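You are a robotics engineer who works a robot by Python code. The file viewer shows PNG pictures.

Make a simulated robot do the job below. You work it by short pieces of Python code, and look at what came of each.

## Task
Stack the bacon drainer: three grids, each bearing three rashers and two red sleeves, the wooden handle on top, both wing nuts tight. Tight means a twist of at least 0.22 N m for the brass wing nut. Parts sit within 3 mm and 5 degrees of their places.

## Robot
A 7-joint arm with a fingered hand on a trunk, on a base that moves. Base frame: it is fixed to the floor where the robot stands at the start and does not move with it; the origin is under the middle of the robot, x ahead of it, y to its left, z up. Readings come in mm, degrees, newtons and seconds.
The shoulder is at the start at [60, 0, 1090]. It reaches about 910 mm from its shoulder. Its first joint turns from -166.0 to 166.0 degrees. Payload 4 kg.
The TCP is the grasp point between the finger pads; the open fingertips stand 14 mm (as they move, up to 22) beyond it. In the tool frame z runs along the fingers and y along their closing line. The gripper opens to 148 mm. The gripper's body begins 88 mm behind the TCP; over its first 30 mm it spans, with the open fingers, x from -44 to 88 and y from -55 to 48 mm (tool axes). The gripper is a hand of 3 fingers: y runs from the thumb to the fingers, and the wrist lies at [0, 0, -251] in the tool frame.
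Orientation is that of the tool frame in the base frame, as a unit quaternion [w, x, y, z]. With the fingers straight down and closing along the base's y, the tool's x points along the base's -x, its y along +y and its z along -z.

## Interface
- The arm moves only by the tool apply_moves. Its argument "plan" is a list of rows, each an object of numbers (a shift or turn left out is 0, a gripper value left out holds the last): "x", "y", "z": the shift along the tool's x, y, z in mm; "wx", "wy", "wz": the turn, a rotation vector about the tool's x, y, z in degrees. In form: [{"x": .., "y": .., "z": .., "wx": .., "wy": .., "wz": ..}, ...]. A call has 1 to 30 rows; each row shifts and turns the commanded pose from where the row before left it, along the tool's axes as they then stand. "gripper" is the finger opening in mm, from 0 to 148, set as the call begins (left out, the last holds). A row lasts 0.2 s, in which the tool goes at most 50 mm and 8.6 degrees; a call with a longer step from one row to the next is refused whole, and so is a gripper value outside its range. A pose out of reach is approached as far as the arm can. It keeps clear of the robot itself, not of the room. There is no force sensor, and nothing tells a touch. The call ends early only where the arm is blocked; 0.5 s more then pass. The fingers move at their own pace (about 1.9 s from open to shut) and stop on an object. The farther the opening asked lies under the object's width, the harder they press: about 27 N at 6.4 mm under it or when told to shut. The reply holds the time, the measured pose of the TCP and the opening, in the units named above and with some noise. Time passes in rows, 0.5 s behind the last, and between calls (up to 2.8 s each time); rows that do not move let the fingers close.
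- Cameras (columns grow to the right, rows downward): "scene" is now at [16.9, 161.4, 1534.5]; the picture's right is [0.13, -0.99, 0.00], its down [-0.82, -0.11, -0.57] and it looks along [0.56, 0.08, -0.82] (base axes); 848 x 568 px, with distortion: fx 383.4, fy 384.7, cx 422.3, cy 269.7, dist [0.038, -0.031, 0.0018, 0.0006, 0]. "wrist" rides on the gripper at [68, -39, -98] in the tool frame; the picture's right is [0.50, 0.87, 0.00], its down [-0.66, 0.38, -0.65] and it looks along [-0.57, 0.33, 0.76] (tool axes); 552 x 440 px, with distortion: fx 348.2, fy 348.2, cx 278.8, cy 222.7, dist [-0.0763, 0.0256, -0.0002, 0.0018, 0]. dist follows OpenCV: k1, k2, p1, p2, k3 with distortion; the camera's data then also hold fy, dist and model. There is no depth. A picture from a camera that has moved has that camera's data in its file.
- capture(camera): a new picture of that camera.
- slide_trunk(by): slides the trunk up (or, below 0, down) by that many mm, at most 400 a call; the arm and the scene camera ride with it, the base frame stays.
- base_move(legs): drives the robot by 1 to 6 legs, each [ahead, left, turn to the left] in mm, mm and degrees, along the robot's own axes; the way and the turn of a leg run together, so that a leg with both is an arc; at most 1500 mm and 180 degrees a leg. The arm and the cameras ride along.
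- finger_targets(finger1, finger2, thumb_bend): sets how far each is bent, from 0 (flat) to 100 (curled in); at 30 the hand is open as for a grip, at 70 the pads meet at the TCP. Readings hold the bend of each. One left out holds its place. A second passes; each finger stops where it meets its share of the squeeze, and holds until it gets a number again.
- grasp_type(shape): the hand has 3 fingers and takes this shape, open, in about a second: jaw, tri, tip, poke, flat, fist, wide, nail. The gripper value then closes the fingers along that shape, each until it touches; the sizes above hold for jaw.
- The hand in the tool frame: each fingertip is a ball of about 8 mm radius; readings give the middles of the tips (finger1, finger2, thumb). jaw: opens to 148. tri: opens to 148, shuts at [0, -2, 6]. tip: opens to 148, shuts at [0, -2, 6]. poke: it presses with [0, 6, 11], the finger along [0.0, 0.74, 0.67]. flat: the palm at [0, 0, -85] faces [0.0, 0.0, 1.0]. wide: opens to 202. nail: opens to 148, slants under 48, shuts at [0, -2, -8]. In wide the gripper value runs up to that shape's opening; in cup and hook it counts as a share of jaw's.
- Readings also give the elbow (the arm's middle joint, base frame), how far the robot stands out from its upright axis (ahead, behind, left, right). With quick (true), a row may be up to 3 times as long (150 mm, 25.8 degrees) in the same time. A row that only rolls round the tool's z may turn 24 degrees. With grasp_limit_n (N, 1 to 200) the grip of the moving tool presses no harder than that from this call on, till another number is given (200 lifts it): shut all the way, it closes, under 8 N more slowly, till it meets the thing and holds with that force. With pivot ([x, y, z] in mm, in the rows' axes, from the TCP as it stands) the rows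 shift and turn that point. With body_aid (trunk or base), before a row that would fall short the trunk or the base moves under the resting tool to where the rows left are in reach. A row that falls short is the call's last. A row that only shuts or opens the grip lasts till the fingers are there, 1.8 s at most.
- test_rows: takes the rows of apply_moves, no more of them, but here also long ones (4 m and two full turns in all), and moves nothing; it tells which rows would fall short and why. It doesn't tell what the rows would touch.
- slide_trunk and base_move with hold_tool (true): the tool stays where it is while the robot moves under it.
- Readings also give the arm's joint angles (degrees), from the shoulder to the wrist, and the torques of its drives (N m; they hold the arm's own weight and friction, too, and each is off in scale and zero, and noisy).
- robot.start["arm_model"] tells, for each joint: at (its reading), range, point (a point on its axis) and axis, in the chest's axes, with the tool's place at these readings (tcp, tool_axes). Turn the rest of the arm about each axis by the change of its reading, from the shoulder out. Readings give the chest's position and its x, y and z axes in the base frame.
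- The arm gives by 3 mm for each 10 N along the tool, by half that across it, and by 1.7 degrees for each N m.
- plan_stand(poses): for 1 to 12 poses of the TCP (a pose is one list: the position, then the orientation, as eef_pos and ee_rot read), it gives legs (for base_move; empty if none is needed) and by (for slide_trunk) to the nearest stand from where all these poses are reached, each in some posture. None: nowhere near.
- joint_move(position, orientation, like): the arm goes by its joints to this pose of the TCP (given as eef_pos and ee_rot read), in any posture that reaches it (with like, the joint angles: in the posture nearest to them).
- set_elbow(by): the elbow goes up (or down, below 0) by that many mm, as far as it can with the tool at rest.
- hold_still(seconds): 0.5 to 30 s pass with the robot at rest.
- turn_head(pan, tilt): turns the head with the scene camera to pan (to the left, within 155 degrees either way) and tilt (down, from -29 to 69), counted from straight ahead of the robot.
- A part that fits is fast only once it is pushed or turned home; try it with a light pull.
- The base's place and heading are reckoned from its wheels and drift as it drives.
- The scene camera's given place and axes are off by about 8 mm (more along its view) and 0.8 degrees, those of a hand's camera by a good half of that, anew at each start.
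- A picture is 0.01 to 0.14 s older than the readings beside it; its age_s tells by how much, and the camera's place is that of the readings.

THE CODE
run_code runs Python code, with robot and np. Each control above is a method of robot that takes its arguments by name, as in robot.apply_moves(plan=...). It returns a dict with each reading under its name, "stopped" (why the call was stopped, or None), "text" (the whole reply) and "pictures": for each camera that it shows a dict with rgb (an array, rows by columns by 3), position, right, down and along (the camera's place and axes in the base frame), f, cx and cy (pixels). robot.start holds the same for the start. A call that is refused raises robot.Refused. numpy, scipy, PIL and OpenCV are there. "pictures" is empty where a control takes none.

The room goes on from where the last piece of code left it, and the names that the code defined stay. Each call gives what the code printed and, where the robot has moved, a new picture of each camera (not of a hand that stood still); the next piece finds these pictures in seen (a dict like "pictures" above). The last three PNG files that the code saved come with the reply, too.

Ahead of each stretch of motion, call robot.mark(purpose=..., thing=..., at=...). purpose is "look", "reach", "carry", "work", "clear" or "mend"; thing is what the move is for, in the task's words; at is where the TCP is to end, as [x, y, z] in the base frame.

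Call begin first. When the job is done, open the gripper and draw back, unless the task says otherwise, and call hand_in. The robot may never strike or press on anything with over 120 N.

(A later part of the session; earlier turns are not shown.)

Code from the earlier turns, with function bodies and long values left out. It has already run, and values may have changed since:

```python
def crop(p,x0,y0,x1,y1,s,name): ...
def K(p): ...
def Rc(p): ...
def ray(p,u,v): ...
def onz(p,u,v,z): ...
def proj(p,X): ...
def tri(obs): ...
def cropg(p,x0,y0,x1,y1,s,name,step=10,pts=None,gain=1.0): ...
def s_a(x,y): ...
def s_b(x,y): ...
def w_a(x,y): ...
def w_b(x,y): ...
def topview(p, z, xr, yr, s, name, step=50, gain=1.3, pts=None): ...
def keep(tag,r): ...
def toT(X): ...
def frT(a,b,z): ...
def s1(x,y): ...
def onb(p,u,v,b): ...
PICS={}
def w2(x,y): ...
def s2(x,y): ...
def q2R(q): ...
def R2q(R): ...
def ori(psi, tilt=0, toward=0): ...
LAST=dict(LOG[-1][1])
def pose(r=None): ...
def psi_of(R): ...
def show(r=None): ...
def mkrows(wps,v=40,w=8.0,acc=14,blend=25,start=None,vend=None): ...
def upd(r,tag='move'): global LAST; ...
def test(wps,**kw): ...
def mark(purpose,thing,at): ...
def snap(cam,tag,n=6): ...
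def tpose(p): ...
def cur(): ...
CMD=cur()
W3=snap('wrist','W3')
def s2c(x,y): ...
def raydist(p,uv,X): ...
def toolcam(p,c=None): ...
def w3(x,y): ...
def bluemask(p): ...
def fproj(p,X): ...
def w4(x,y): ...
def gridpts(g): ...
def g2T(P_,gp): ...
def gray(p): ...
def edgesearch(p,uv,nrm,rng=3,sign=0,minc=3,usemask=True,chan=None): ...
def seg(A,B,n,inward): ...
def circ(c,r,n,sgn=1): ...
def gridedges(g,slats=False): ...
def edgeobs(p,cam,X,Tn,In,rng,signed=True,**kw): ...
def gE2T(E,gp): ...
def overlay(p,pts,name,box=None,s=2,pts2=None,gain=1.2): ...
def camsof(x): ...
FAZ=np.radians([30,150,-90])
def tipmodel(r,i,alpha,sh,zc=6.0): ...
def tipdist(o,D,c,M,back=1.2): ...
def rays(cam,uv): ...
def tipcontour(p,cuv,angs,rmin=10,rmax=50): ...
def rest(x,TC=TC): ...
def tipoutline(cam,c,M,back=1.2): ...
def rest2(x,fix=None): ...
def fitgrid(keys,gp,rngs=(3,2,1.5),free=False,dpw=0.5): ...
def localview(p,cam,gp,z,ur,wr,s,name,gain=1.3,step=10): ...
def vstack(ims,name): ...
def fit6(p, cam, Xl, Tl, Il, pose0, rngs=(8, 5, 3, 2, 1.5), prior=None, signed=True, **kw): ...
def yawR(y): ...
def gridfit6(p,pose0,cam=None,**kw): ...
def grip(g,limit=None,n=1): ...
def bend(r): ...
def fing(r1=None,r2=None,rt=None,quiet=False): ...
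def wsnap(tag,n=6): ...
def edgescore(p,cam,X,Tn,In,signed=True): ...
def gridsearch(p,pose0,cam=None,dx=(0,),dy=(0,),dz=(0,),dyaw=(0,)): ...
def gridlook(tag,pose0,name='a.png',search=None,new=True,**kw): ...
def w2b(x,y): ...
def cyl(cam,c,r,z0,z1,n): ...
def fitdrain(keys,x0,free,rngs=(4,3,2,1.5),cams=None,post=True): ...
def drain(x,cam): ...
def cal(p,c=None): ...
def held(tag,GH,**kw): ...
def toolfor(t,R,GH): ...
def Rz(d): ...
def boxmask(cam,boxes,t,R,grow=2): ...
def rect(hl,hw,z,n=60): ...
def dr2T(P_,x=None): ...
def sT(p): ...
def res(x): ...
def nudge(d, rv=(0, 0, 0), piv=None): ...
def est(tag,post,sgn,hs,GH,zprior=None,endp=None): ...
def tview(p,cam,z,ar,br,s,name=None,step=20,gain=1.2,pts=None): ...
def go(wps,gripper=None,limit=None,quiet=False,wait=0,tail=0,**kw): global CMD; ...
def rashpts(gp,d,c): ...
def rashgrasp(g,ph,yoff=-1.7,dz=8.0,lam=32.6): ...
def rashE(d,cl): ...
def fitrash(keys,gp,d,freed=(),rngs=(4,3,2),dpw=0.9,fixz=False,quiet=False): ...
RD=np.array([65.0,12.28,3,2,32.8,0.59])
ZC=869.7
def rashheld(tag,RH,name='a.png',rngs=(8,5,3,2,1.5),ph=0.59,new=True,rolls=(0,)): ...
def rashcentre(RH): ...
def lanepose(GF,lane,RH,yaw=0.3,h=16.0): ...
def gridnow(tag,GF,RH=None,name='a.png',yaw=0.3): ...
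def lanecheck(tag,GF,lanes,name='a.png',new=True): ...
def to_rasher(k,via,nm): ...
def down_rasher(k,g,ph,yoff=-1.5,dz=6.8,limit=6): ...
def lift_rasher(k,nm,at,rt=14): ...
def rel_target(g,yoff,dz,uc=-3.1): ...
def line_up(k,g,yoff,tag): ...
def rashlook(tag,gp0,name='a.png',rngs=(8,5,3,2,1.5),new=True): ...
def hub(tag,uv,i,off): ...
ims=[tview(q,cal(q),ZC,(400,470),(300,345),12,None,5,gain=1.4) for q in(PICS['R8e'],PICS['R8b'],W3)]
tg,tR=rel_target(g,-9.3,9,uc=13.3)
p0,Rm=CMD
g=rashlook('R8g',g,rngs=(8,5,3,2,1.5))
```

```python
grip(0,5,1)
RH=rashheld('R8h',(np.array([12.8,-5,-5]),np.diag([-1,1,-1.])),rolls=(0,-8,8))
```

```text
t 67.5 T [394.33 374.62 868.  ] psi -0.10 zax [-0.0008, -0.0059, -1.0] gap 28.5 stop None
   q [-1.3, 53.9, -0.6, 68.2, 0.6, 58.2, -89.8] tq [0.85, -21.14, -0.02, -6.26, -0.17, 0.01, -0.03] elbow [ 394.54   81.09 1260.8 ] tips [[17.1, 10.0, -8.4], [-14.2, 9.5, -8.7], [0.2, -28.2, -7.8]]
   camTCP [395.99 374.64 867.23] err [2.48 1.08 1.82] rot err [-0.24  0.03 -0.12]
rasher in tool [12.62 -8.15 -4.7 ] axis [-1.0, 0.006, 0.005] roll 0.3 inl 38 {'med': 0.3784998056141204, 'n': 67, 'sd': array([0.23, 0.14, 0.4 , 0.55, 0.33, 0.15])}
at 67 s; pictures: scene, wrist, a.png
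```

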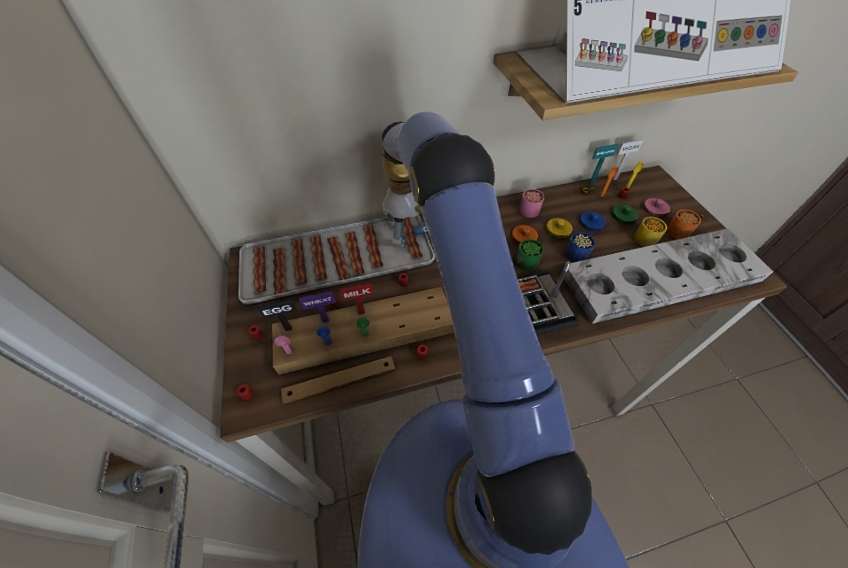

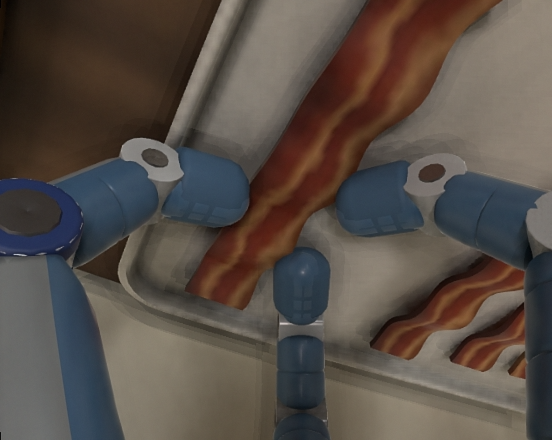

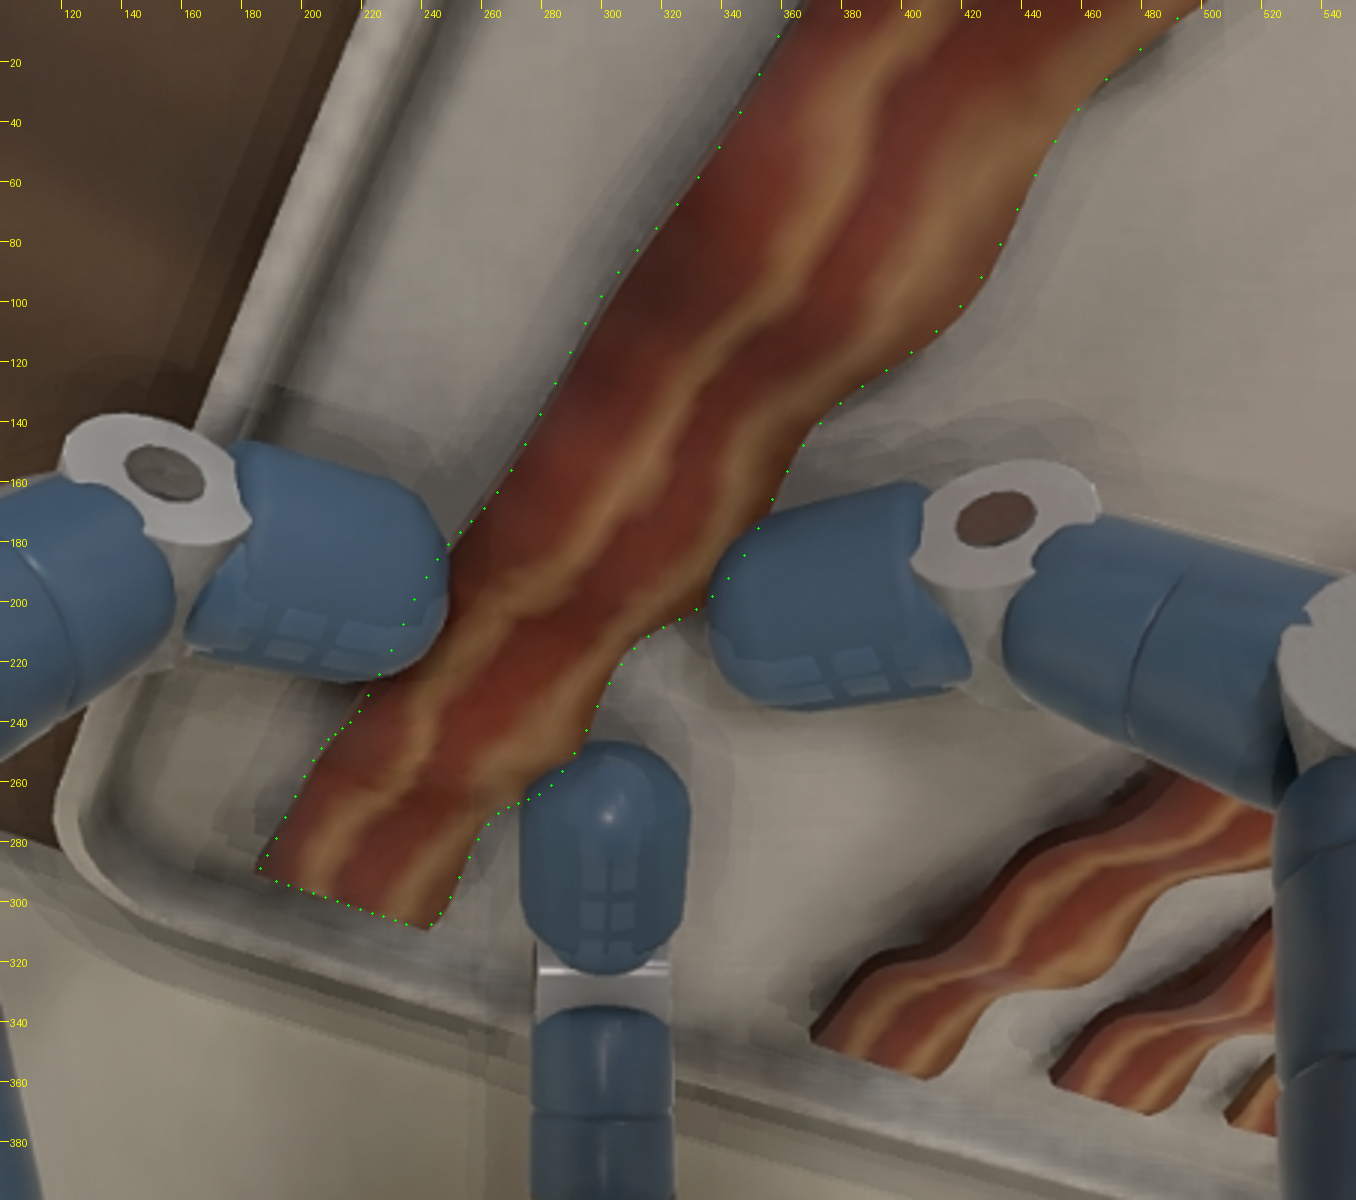

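```python
mark('carry','the second rasher',(574,122,892))
go([(CMD[0]+[0,0,24],CMD[1],8)],blend=8,tail=1)
RH=rashheld('R8i',RH,rolls=(0,-8,8,-16,16))
```

```text
t 69.0 T [395.06 374.62 889.6 ] psi -0.10 zax [-0.0008, -0.0059, -1.0] gap 23.3 stop None
   q [-1.3, 51.9, -0.5, 67.7, 0.4, 60.7, -89.7] tq [0.53, -21.22, 0.48, -6.93, -0.03, 0.01, -0.03] elbow [ 393.52   78.26 1269.1 ] tips [[8.1, 3.9, -6.7], [-5.7, 1.7, -7.1], [-0.1, -31.6, -7.6]]
   rows 5 camTCP [394.42 375.39 890.28] err [0.91 1.83 0.87] rot err [-0.31  0.07 -0.04]
rasher in tool [ 12.11 -15.72  -4.54] axis [-1.0, 0.021, -0.001] roll -28.8 inl 1 {'med': 0.04909007110035546, 'n': 3, 'sd': array([5.08, 0.98, 4.01, 8.83, 4.95, 0.37])}
at 69 s; pictures: scene, wrist, a.png
```

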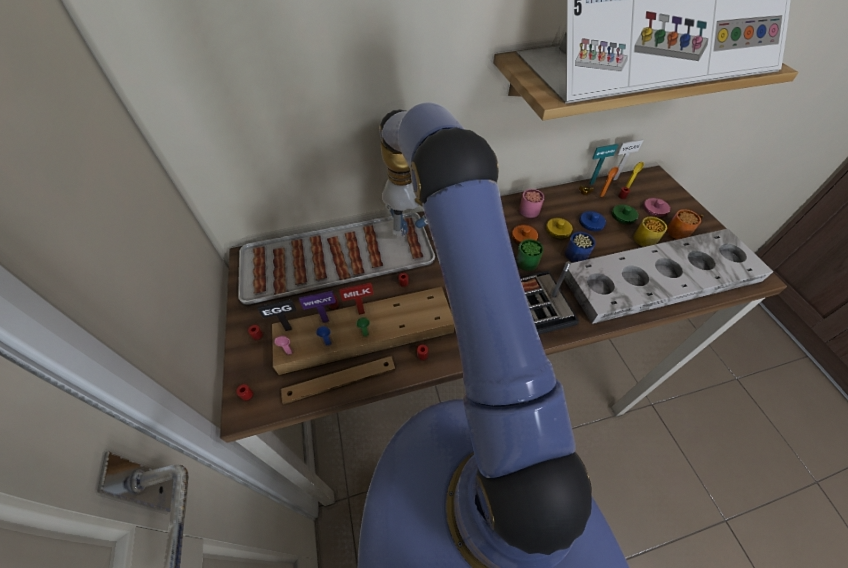

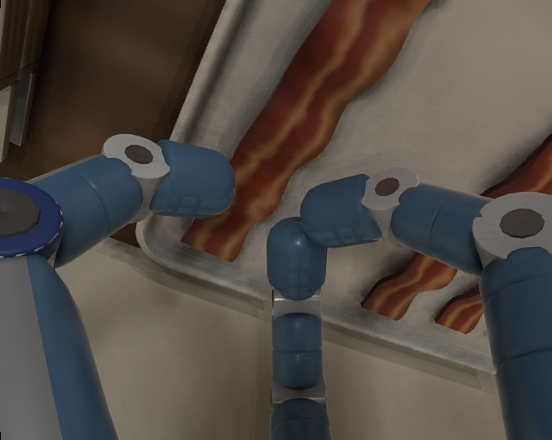

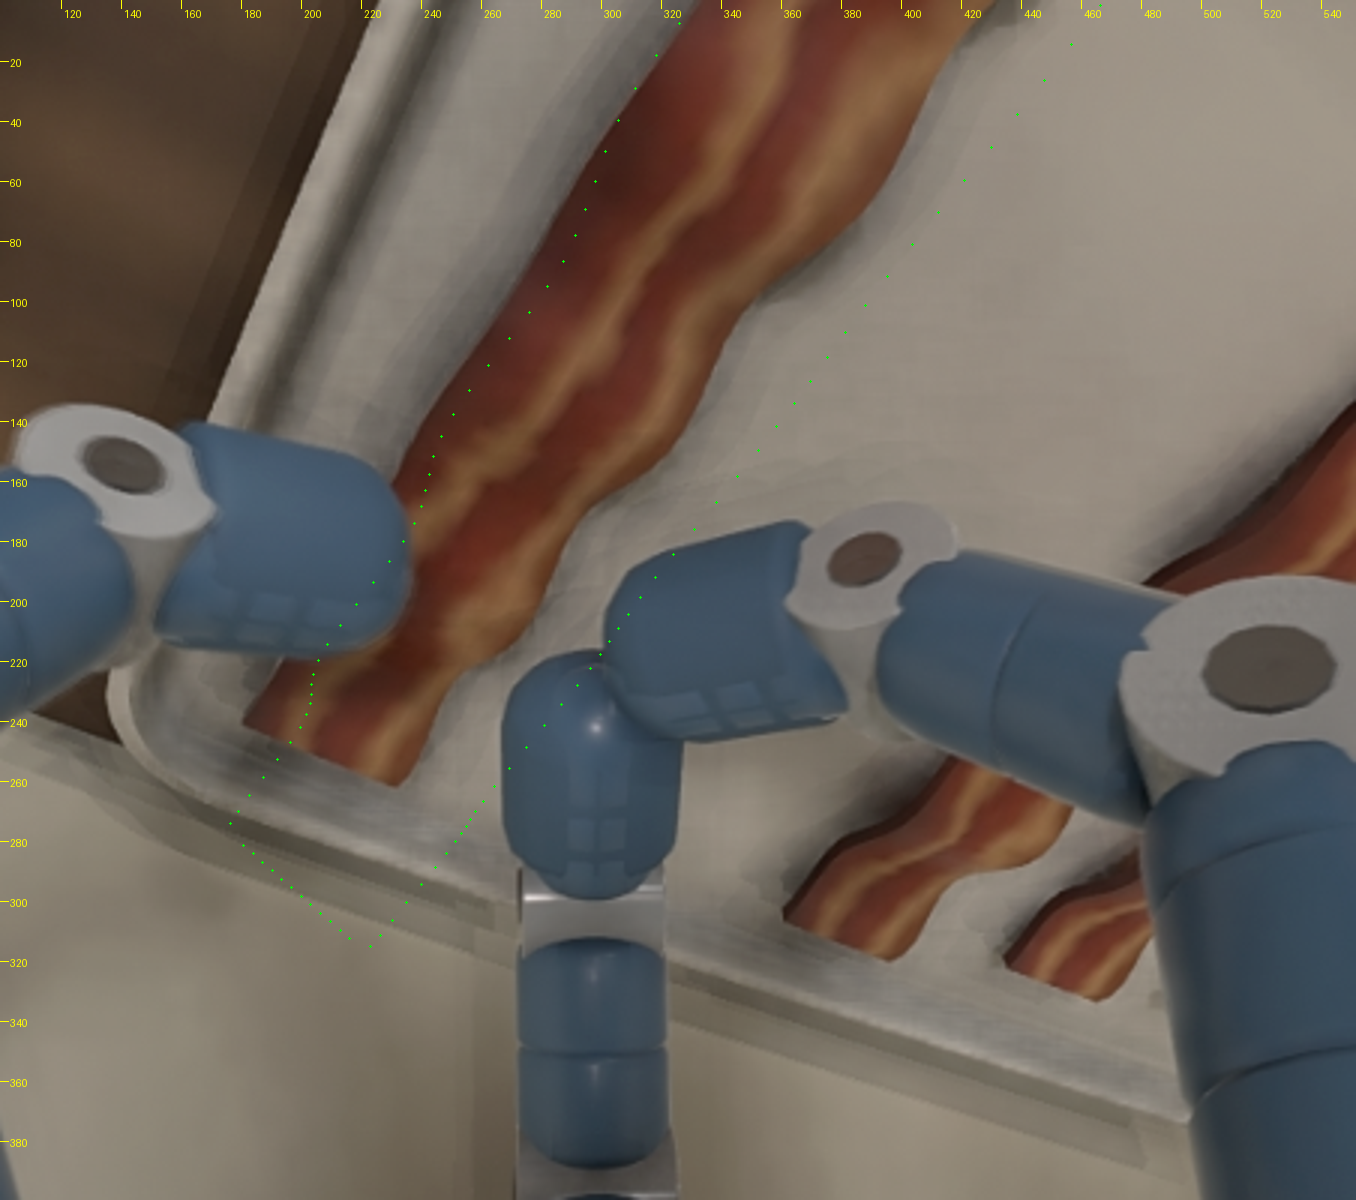

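```python
mark('mend','the second rasher',(402,354,912))
go([((402,354,912),ori(0),20)],blend=10,quiet=True)
r=upd(robot.grasp_type(shape='jaw'))
fing(37.5,37.5,26)
g=rashlook('R8j',[408,361,ZC+1,0],rngs=(10,8,5,3,2,1.5))
```

```text
t 72.5 T [402.09 355.96 912.9 ] psi -0.10 zax [-0.0008, -0.0059, -1.0] gap 97.4 stop None
   q [-0.4, 46.8, -0.4, 73.2, 0.3, 60.3, -90.5] tq [0.49, -20.69, 0.49, -6.75, -0.02, -0.02, -0.03] elbow [ 397.65   58.56 1296.5 ] tips [[58.7, 34.7, 10.8], [-57.6, 33.4, 11.2], [-0.6, -62.1, 11.9]]
   bend [37.0, 37.0, 33.0] camTCP [403.17 355.49 911.68] err [ 1.17  1.49 -0.32] rot err [-0.33  0.1   0.07]
rasher [407.72 359.15 870.19   2.2 ] inl 69 | in tool [-4.98 -4.4  41.88] yaw rel 2.27 | meas-cmd [-0.23  1.09 -0.42]
at 72 s; pictures: scene, wrist, a.png
```

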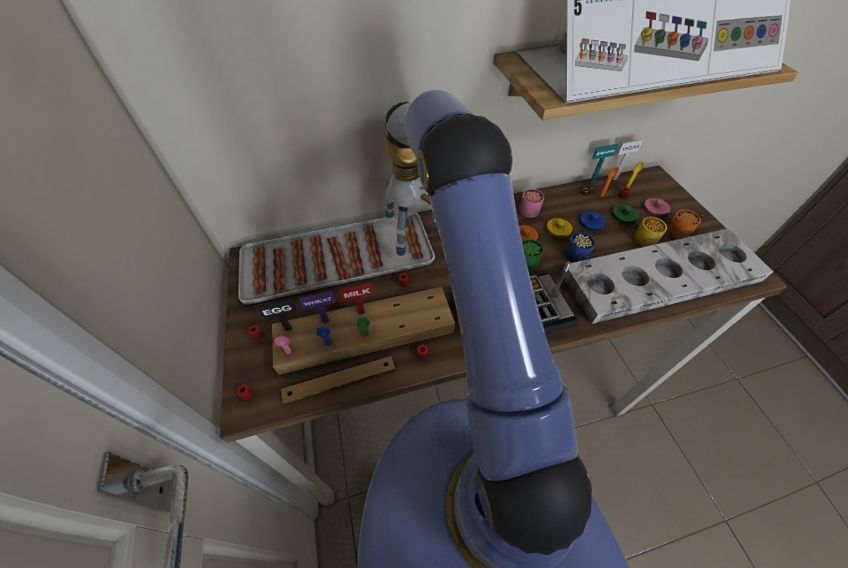

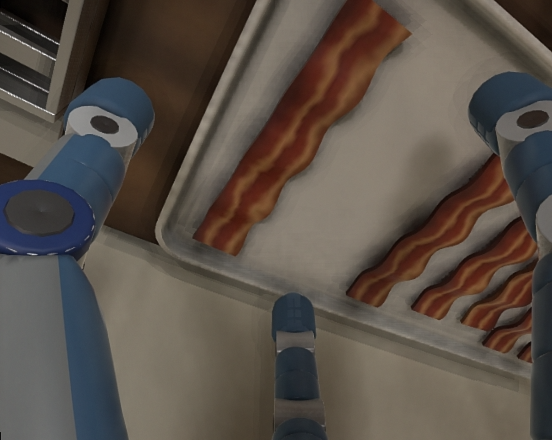

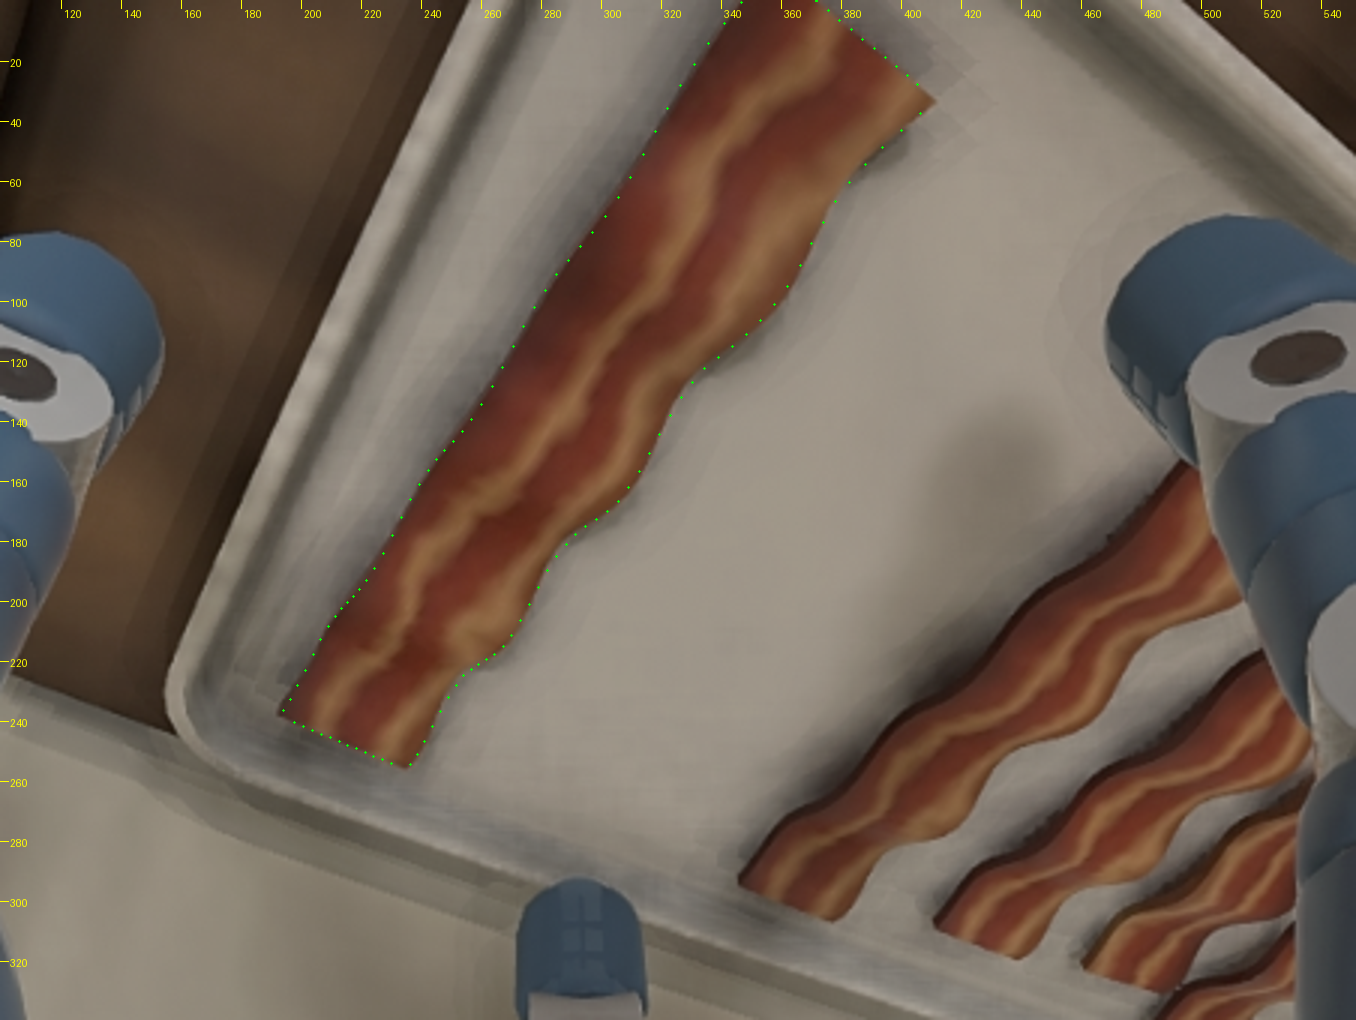

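```python
import inspect
show()
print(g)
```

```text
t 72.5 T [402.09 355.96 912.9 ] psi -0.10 zax [-0.0008, -0.0059, -1.0] gap 97.4 stop None
   q [-0.4, 46.8, -0.4, 73.2, 0.3, 60.3, -90.5] tq [0.49, -20.69, 0.49, -6.75, -0.02, -0.02, -0.03] elbow [ 397.65   58.56 1296.5 ] tips [[58.7, 34.7, 10.8], [-57.6, 33.4, 11.2], [-0.6, -62.1, 11.9]]
[407.72 359.15 870.19   2.2 ]
at 72 s; pictures: none, as the robot has not moved
```

```python
from PIL import Image
p=wsnap('c0'); Image.fromarray(p['rgb']).resize((1104,880),Image.LANCZOS).save('a.png')
s=snap('scene','c0s'); Image.fromarray(s['rgb']).resize((1696,1136),Image.LANCZOS).save('b.png')
print(LAST.keys()); print(LAST['bend']); print(RD)
```

```text
dict_keys(['stopped', 't', 'eef_pos', 'ee_rot', 'finger_gap', 'shape', 'bend', 'fingertips', 'joint angles', 'joint torques', 'elbow', 'trunk travel left (down, up)', 'robot x, y, heading', 'stands out', 'chest position', 'chest axes', 'head pan, tilt'])
[37.0, 37.0, 33.0]
[65.   12.28  3.    2.   32.8   0.59]
at 72 s; pictures: a.png, b.png
```

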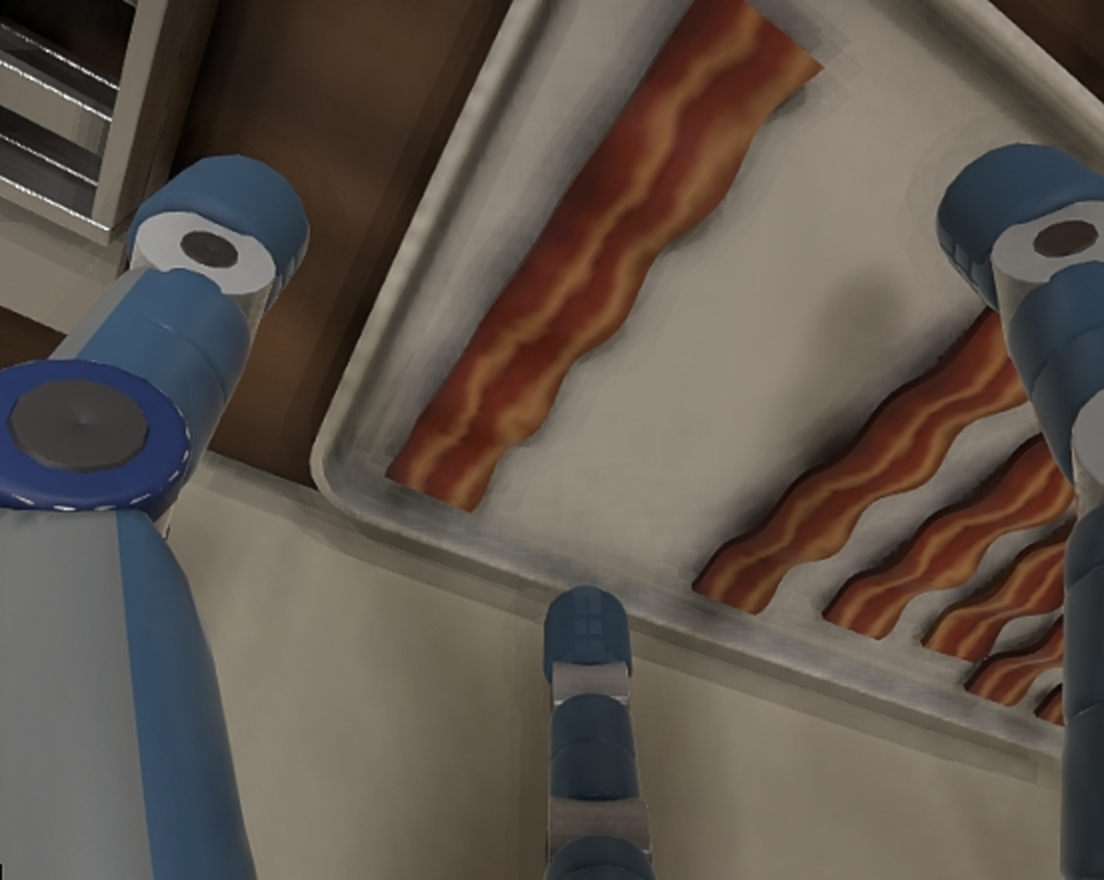

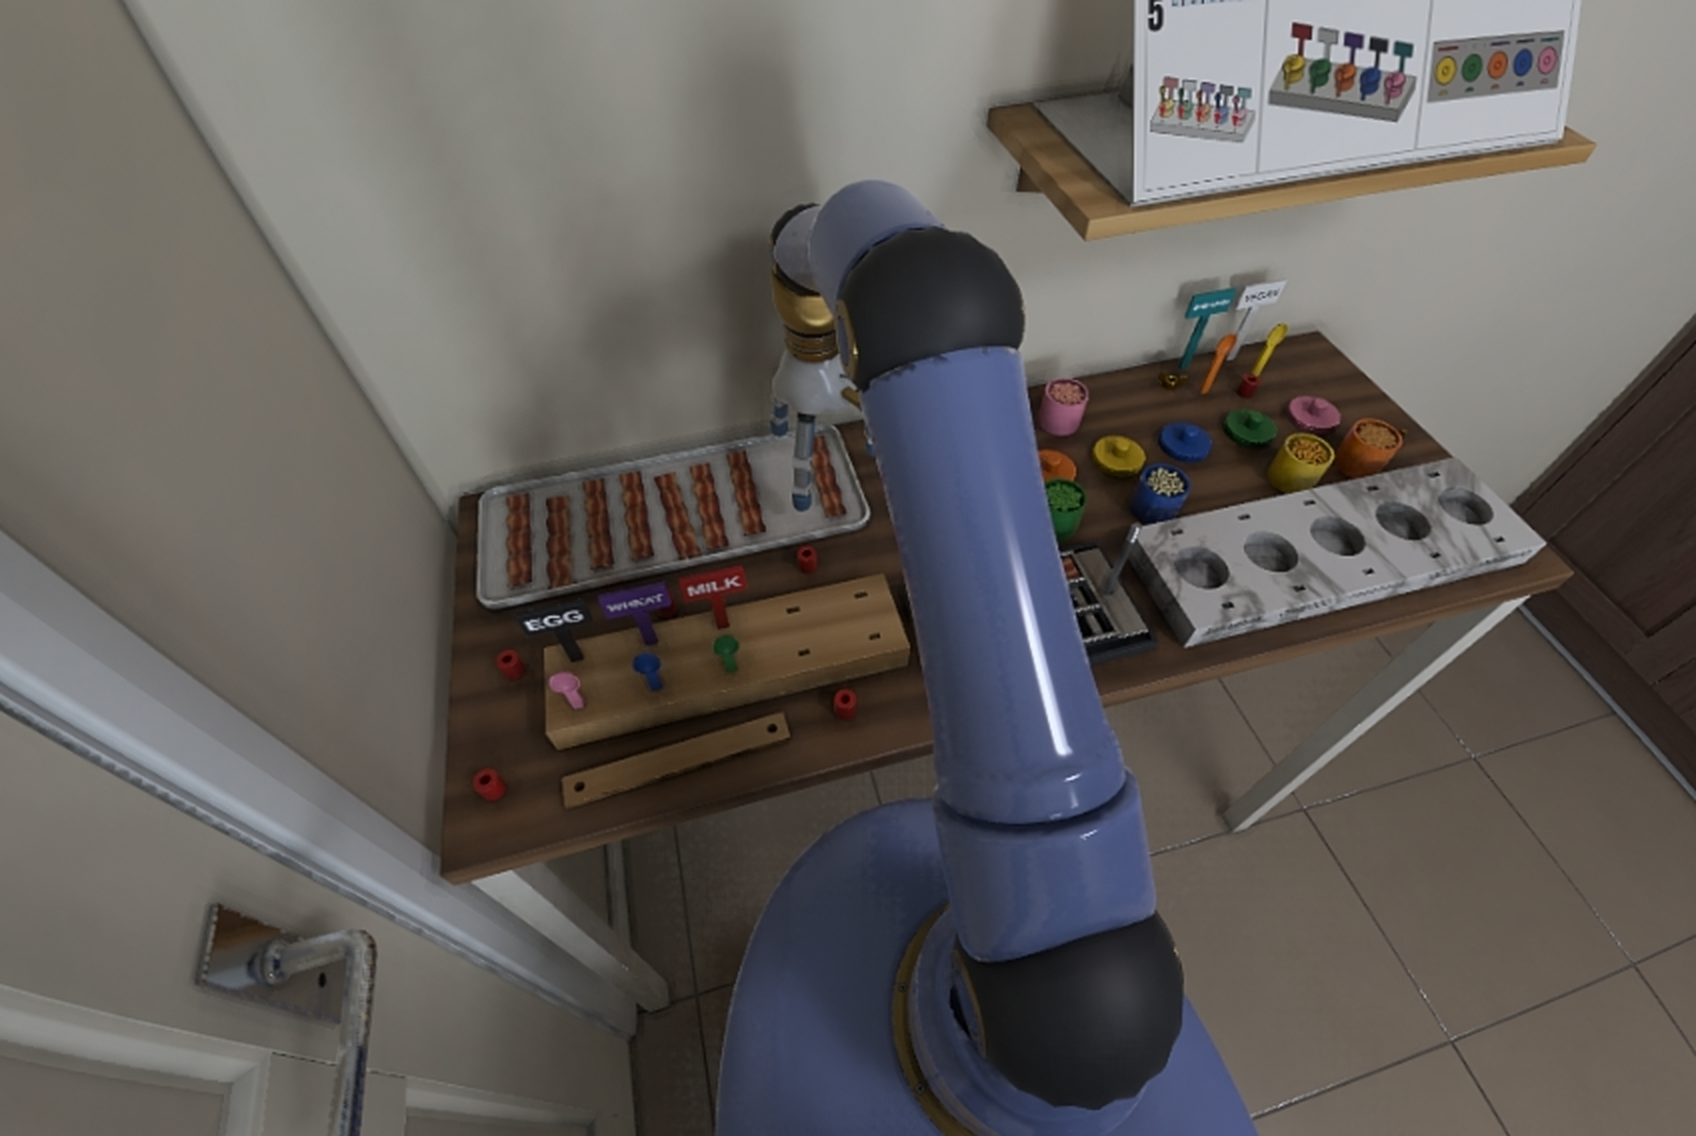

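```python
tg,tR=rel_target(g,-2.5,21)
mark('reach','rasher',rel_target(g,-2.5,9)[0])
go([(tg,tR,8)],gripper=59,limit=18,blend=10,tail=1)
fing(37.5,37.5,24.5)
g=rashlook('r8d',g,rngs=(5,3,2,1.5))
```

```text
t 74.0 T [404.55 356.92 891.2 ] psi 1.98 zax [-0.0009, -0.0059, -1.0] gap 66.9 stop None
   q [-0.4, 48.6, -0.7, 73.9, 0.6, 57.8, -88.8] tq [0.4, -21.3, 0.44, -6.5, -0.04, -0.02, -0.02] elbow [ 402.36   65.22 1287.2 ] tips [[34.9, 20.3, 5.8], [-33.8, 19.7, 6.7], [-0.1, -43.9, 5.2]]
   rows 5 camTCP [404.9  355.77 890.7 ] err [ 1.19  0.02 -0.39] rot err [-0.23 -0.03  0.29]
t 74.9 T [404.52 356.82 891.3 ] psi 1.98 zax [-0.0009, -0.0059, -1.0] gap 38.8 stop None
   q [-0.4, 48.5, -0.7, 73.9, 0.6, 57.8, -88.8] tq [0.44, -20.85, 0.42, -6.6, -0.02, -0.01, -0.03] elbow [ 404.     66.94 1286.2 ] tips [[31.7, 17.7, 6.8], [-31.3, 18.5, 6.0], [0.4, -25.2, 7.2]]
   bend [54.0, 54.0, 61.0] camTCP [404.89 355.77 890.8 ] err [ 1.19  0.02 -0.28] rot err [-0.23 -0.03  0.29]
rasher [407.53 360.93 870.66   2.03] inl 64 | in tool [-4.95 -2.25 20.51] yaw rel 0.12 | meas-cmd [-0.21 -0.38 -0.38]
at 75 s; pictures: scene, wrist, a.png
```

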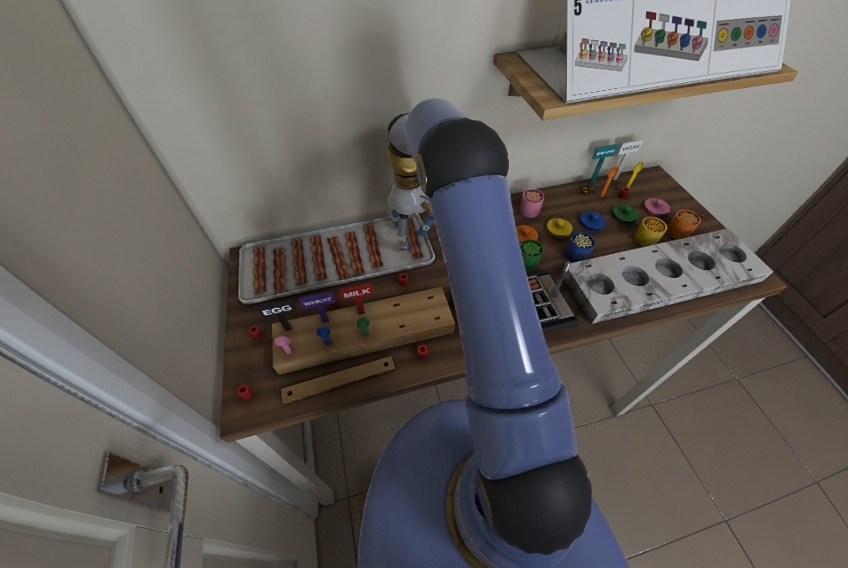

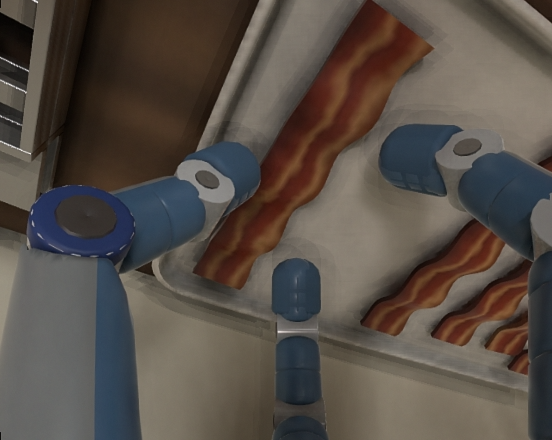

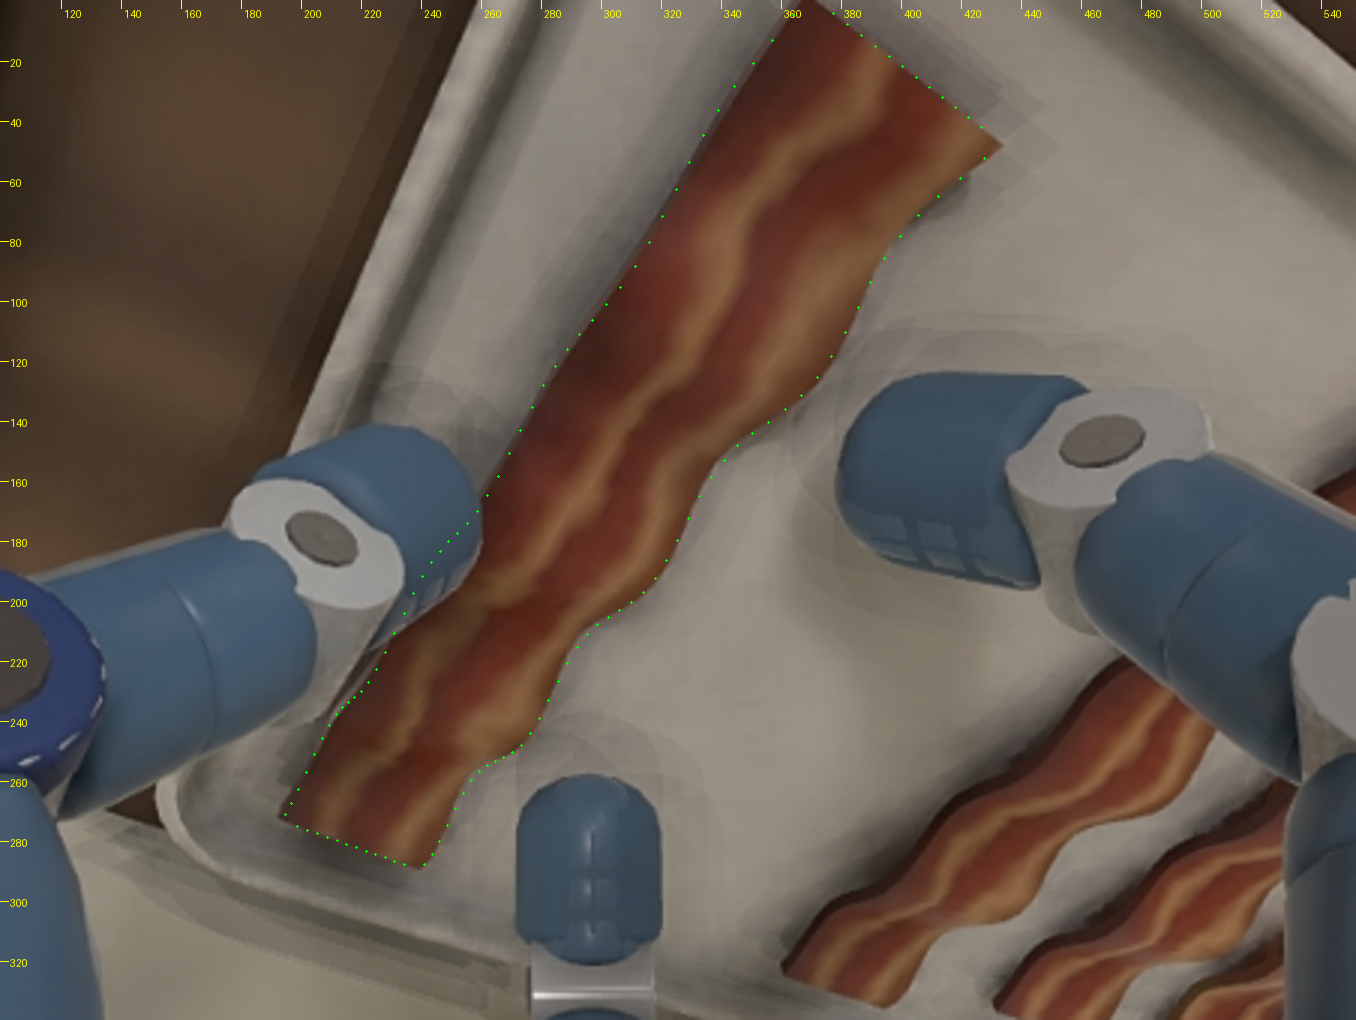

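```python
tg,tR=rel_target(g,-2.3,8.9); print(tg-CMD[0])
go([(tg,tR,4)],blend=8,tail=1)
fing(None,None,12.5)
RH0=(np.array([-3.1,0.5,8.9]),np.array([[-1,0,0],[0,1,0],[0,0,-1.]]))
try: print(RH)
except Exception as e: print(e)
RHn=rashheld('r8e',RH0,rolls=(0,-15,15))
```

```text
[  0.02   1.77 -11.63]
t 76.0 T [404.   359.36 879.4 ] psi 1.98 zax [-0.0009, -0.0059, -1.0] gap 38.8 stop None
   q [-0.5, 49.9, -0.6, 73.7, 0.6, 56.8, -88.7] tq [0.26, -21.14, 0.5, -6.27, 0.03, -0.06, -0.01] elbow [ 398.22   68.91 1277.4 ] tips [[31.7, 17.7, 6.8], [-31.3, 18.5, 6.0], [0.4, -25.2, 7.2]]
   rows 5 camTCP [403.83 356.99 878.71] err [ 0.11 -0.52 -0.75] rot err [-0.36  0.06  0.09]
t 77.3 T [403.48 358.26 880.6 ] psi 1.98 zax [-0.0029, -0.0056, -1.0] gap 33.0 stop None
   q [-0.4, 49.8, -0.5, 73.6, 0.6, 56.9, -88.7] tq [1.14, -18.59, 0.21, -5.65, -0.14, 0.05, -0.05] elbow [ 398.22   68.91 1277.4 ] tips [[33.2, 20.8, 6.4], [-32.9, 20.2, 6.2], [0.3, -14.0, 5.7]]
   bend [53.0, 53.0, 67.0] camTCP [403.19 357.35 880.37] err [-0.53 -0.17  0.91] rot err [-0.28  0.16  0.11]
(array([ 12.11, -15.72,  -4.54]), array([[-1.  ,  0.02, -0.01],
       [ 0.02,  0.88, -0.48],
       [-0.  , -0.48, -0.88]]))
rasher in tool [-3.29  5.07  9.93] axis [-1.0, -0.005, -0.006] roll 1.1 inl 54 {'med': 0.20977388573967498, 'n': 72, 'sd': array([0.03, 0.13, 0.32, 0.57, 0.3 , 0.14])}
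at 77 s; pictures: scene, wrist, a.png
```

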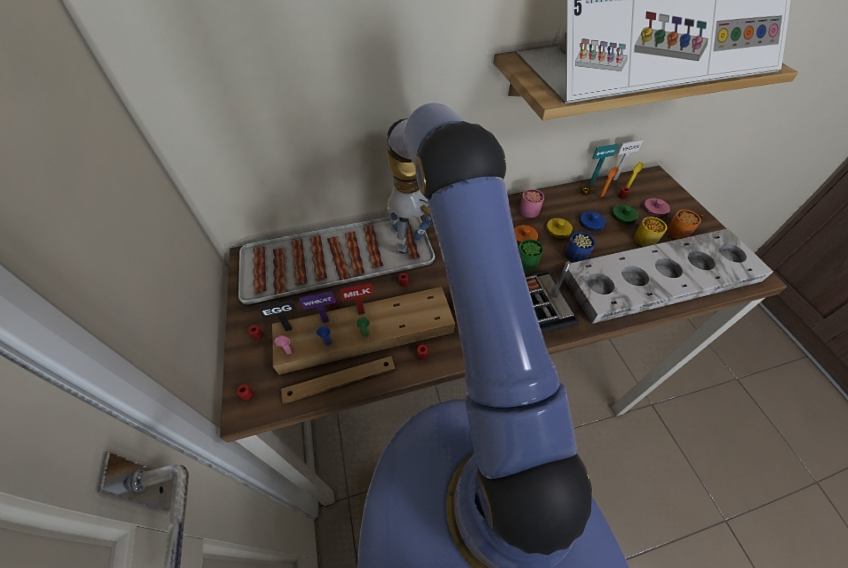

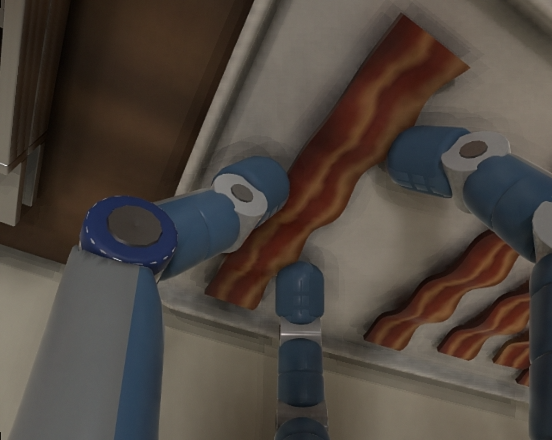

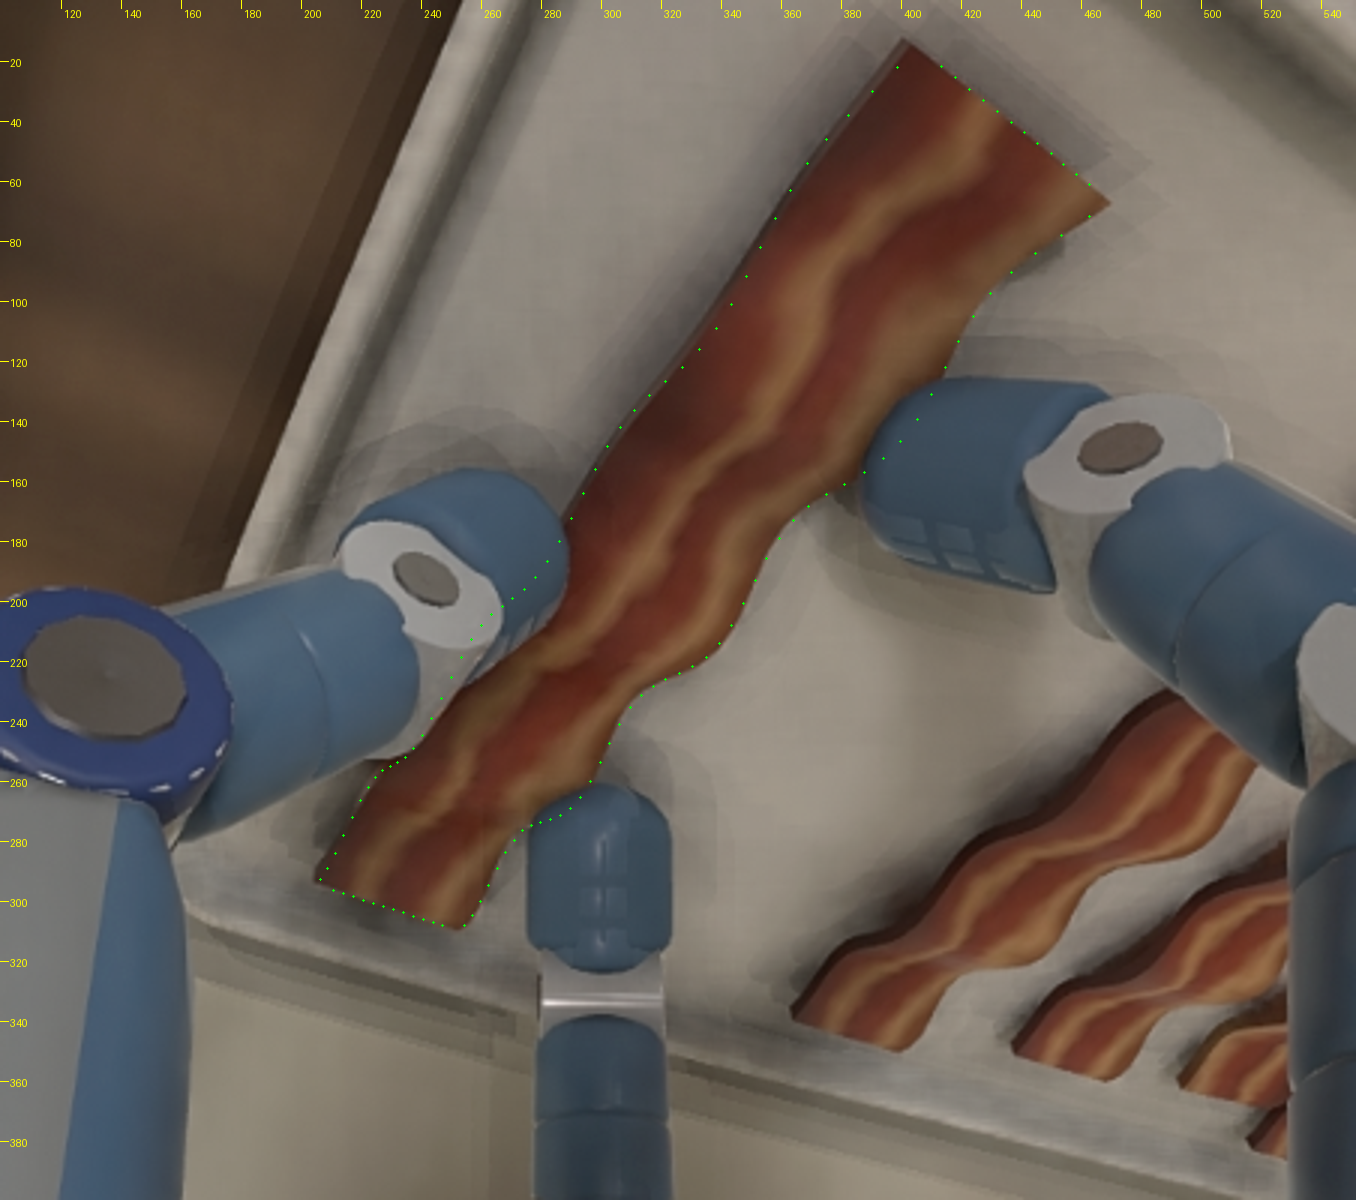

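```python
mark('carry','rasher',(563,115,905))
go([(CMD[0]+[0,0,30],CMD[1],8)],blend=15,tail=1)
RHn=rashheld('r8f',RHn,rolls=(0,-15,15,-30,30))
```

```text
t 78.6 T [404.   359.36 910.  ] psi 1.98 zax [-0.0026, -0.0036, -1.0] gap 29.5 stop None
   q [-0.3, 47.4, -0.4, 72.4, 0.4, 60.4, -88.6] tq [0.53, -20.5, 0.44, -7.08, -0.01, 0.04, -0.03] elbow [ 401.03   59.47 1291.4 ] tips [[34.5, 18.3, 7.5], [-33.1, 16.9, 5.5], [-0.6, -10.3, 4.4]]
   rows 6 camTCP [404.32 358.96 909.98] err [0.6  1.44 0.52] rot err [-0.22  0.06  0.1 ]
rasher in tool [-2.93  2.62 12.84] axis [-1.0, -0.009, -0.011] roll 3.8 inl 53 {'med': 0.24456518147706652, 'n': 60, 'sd': array([0.04, 0.15, 0.47, 1.02, 0.41, 0.18])}
at 79 s; pictures: scene, wrist, a.png
```

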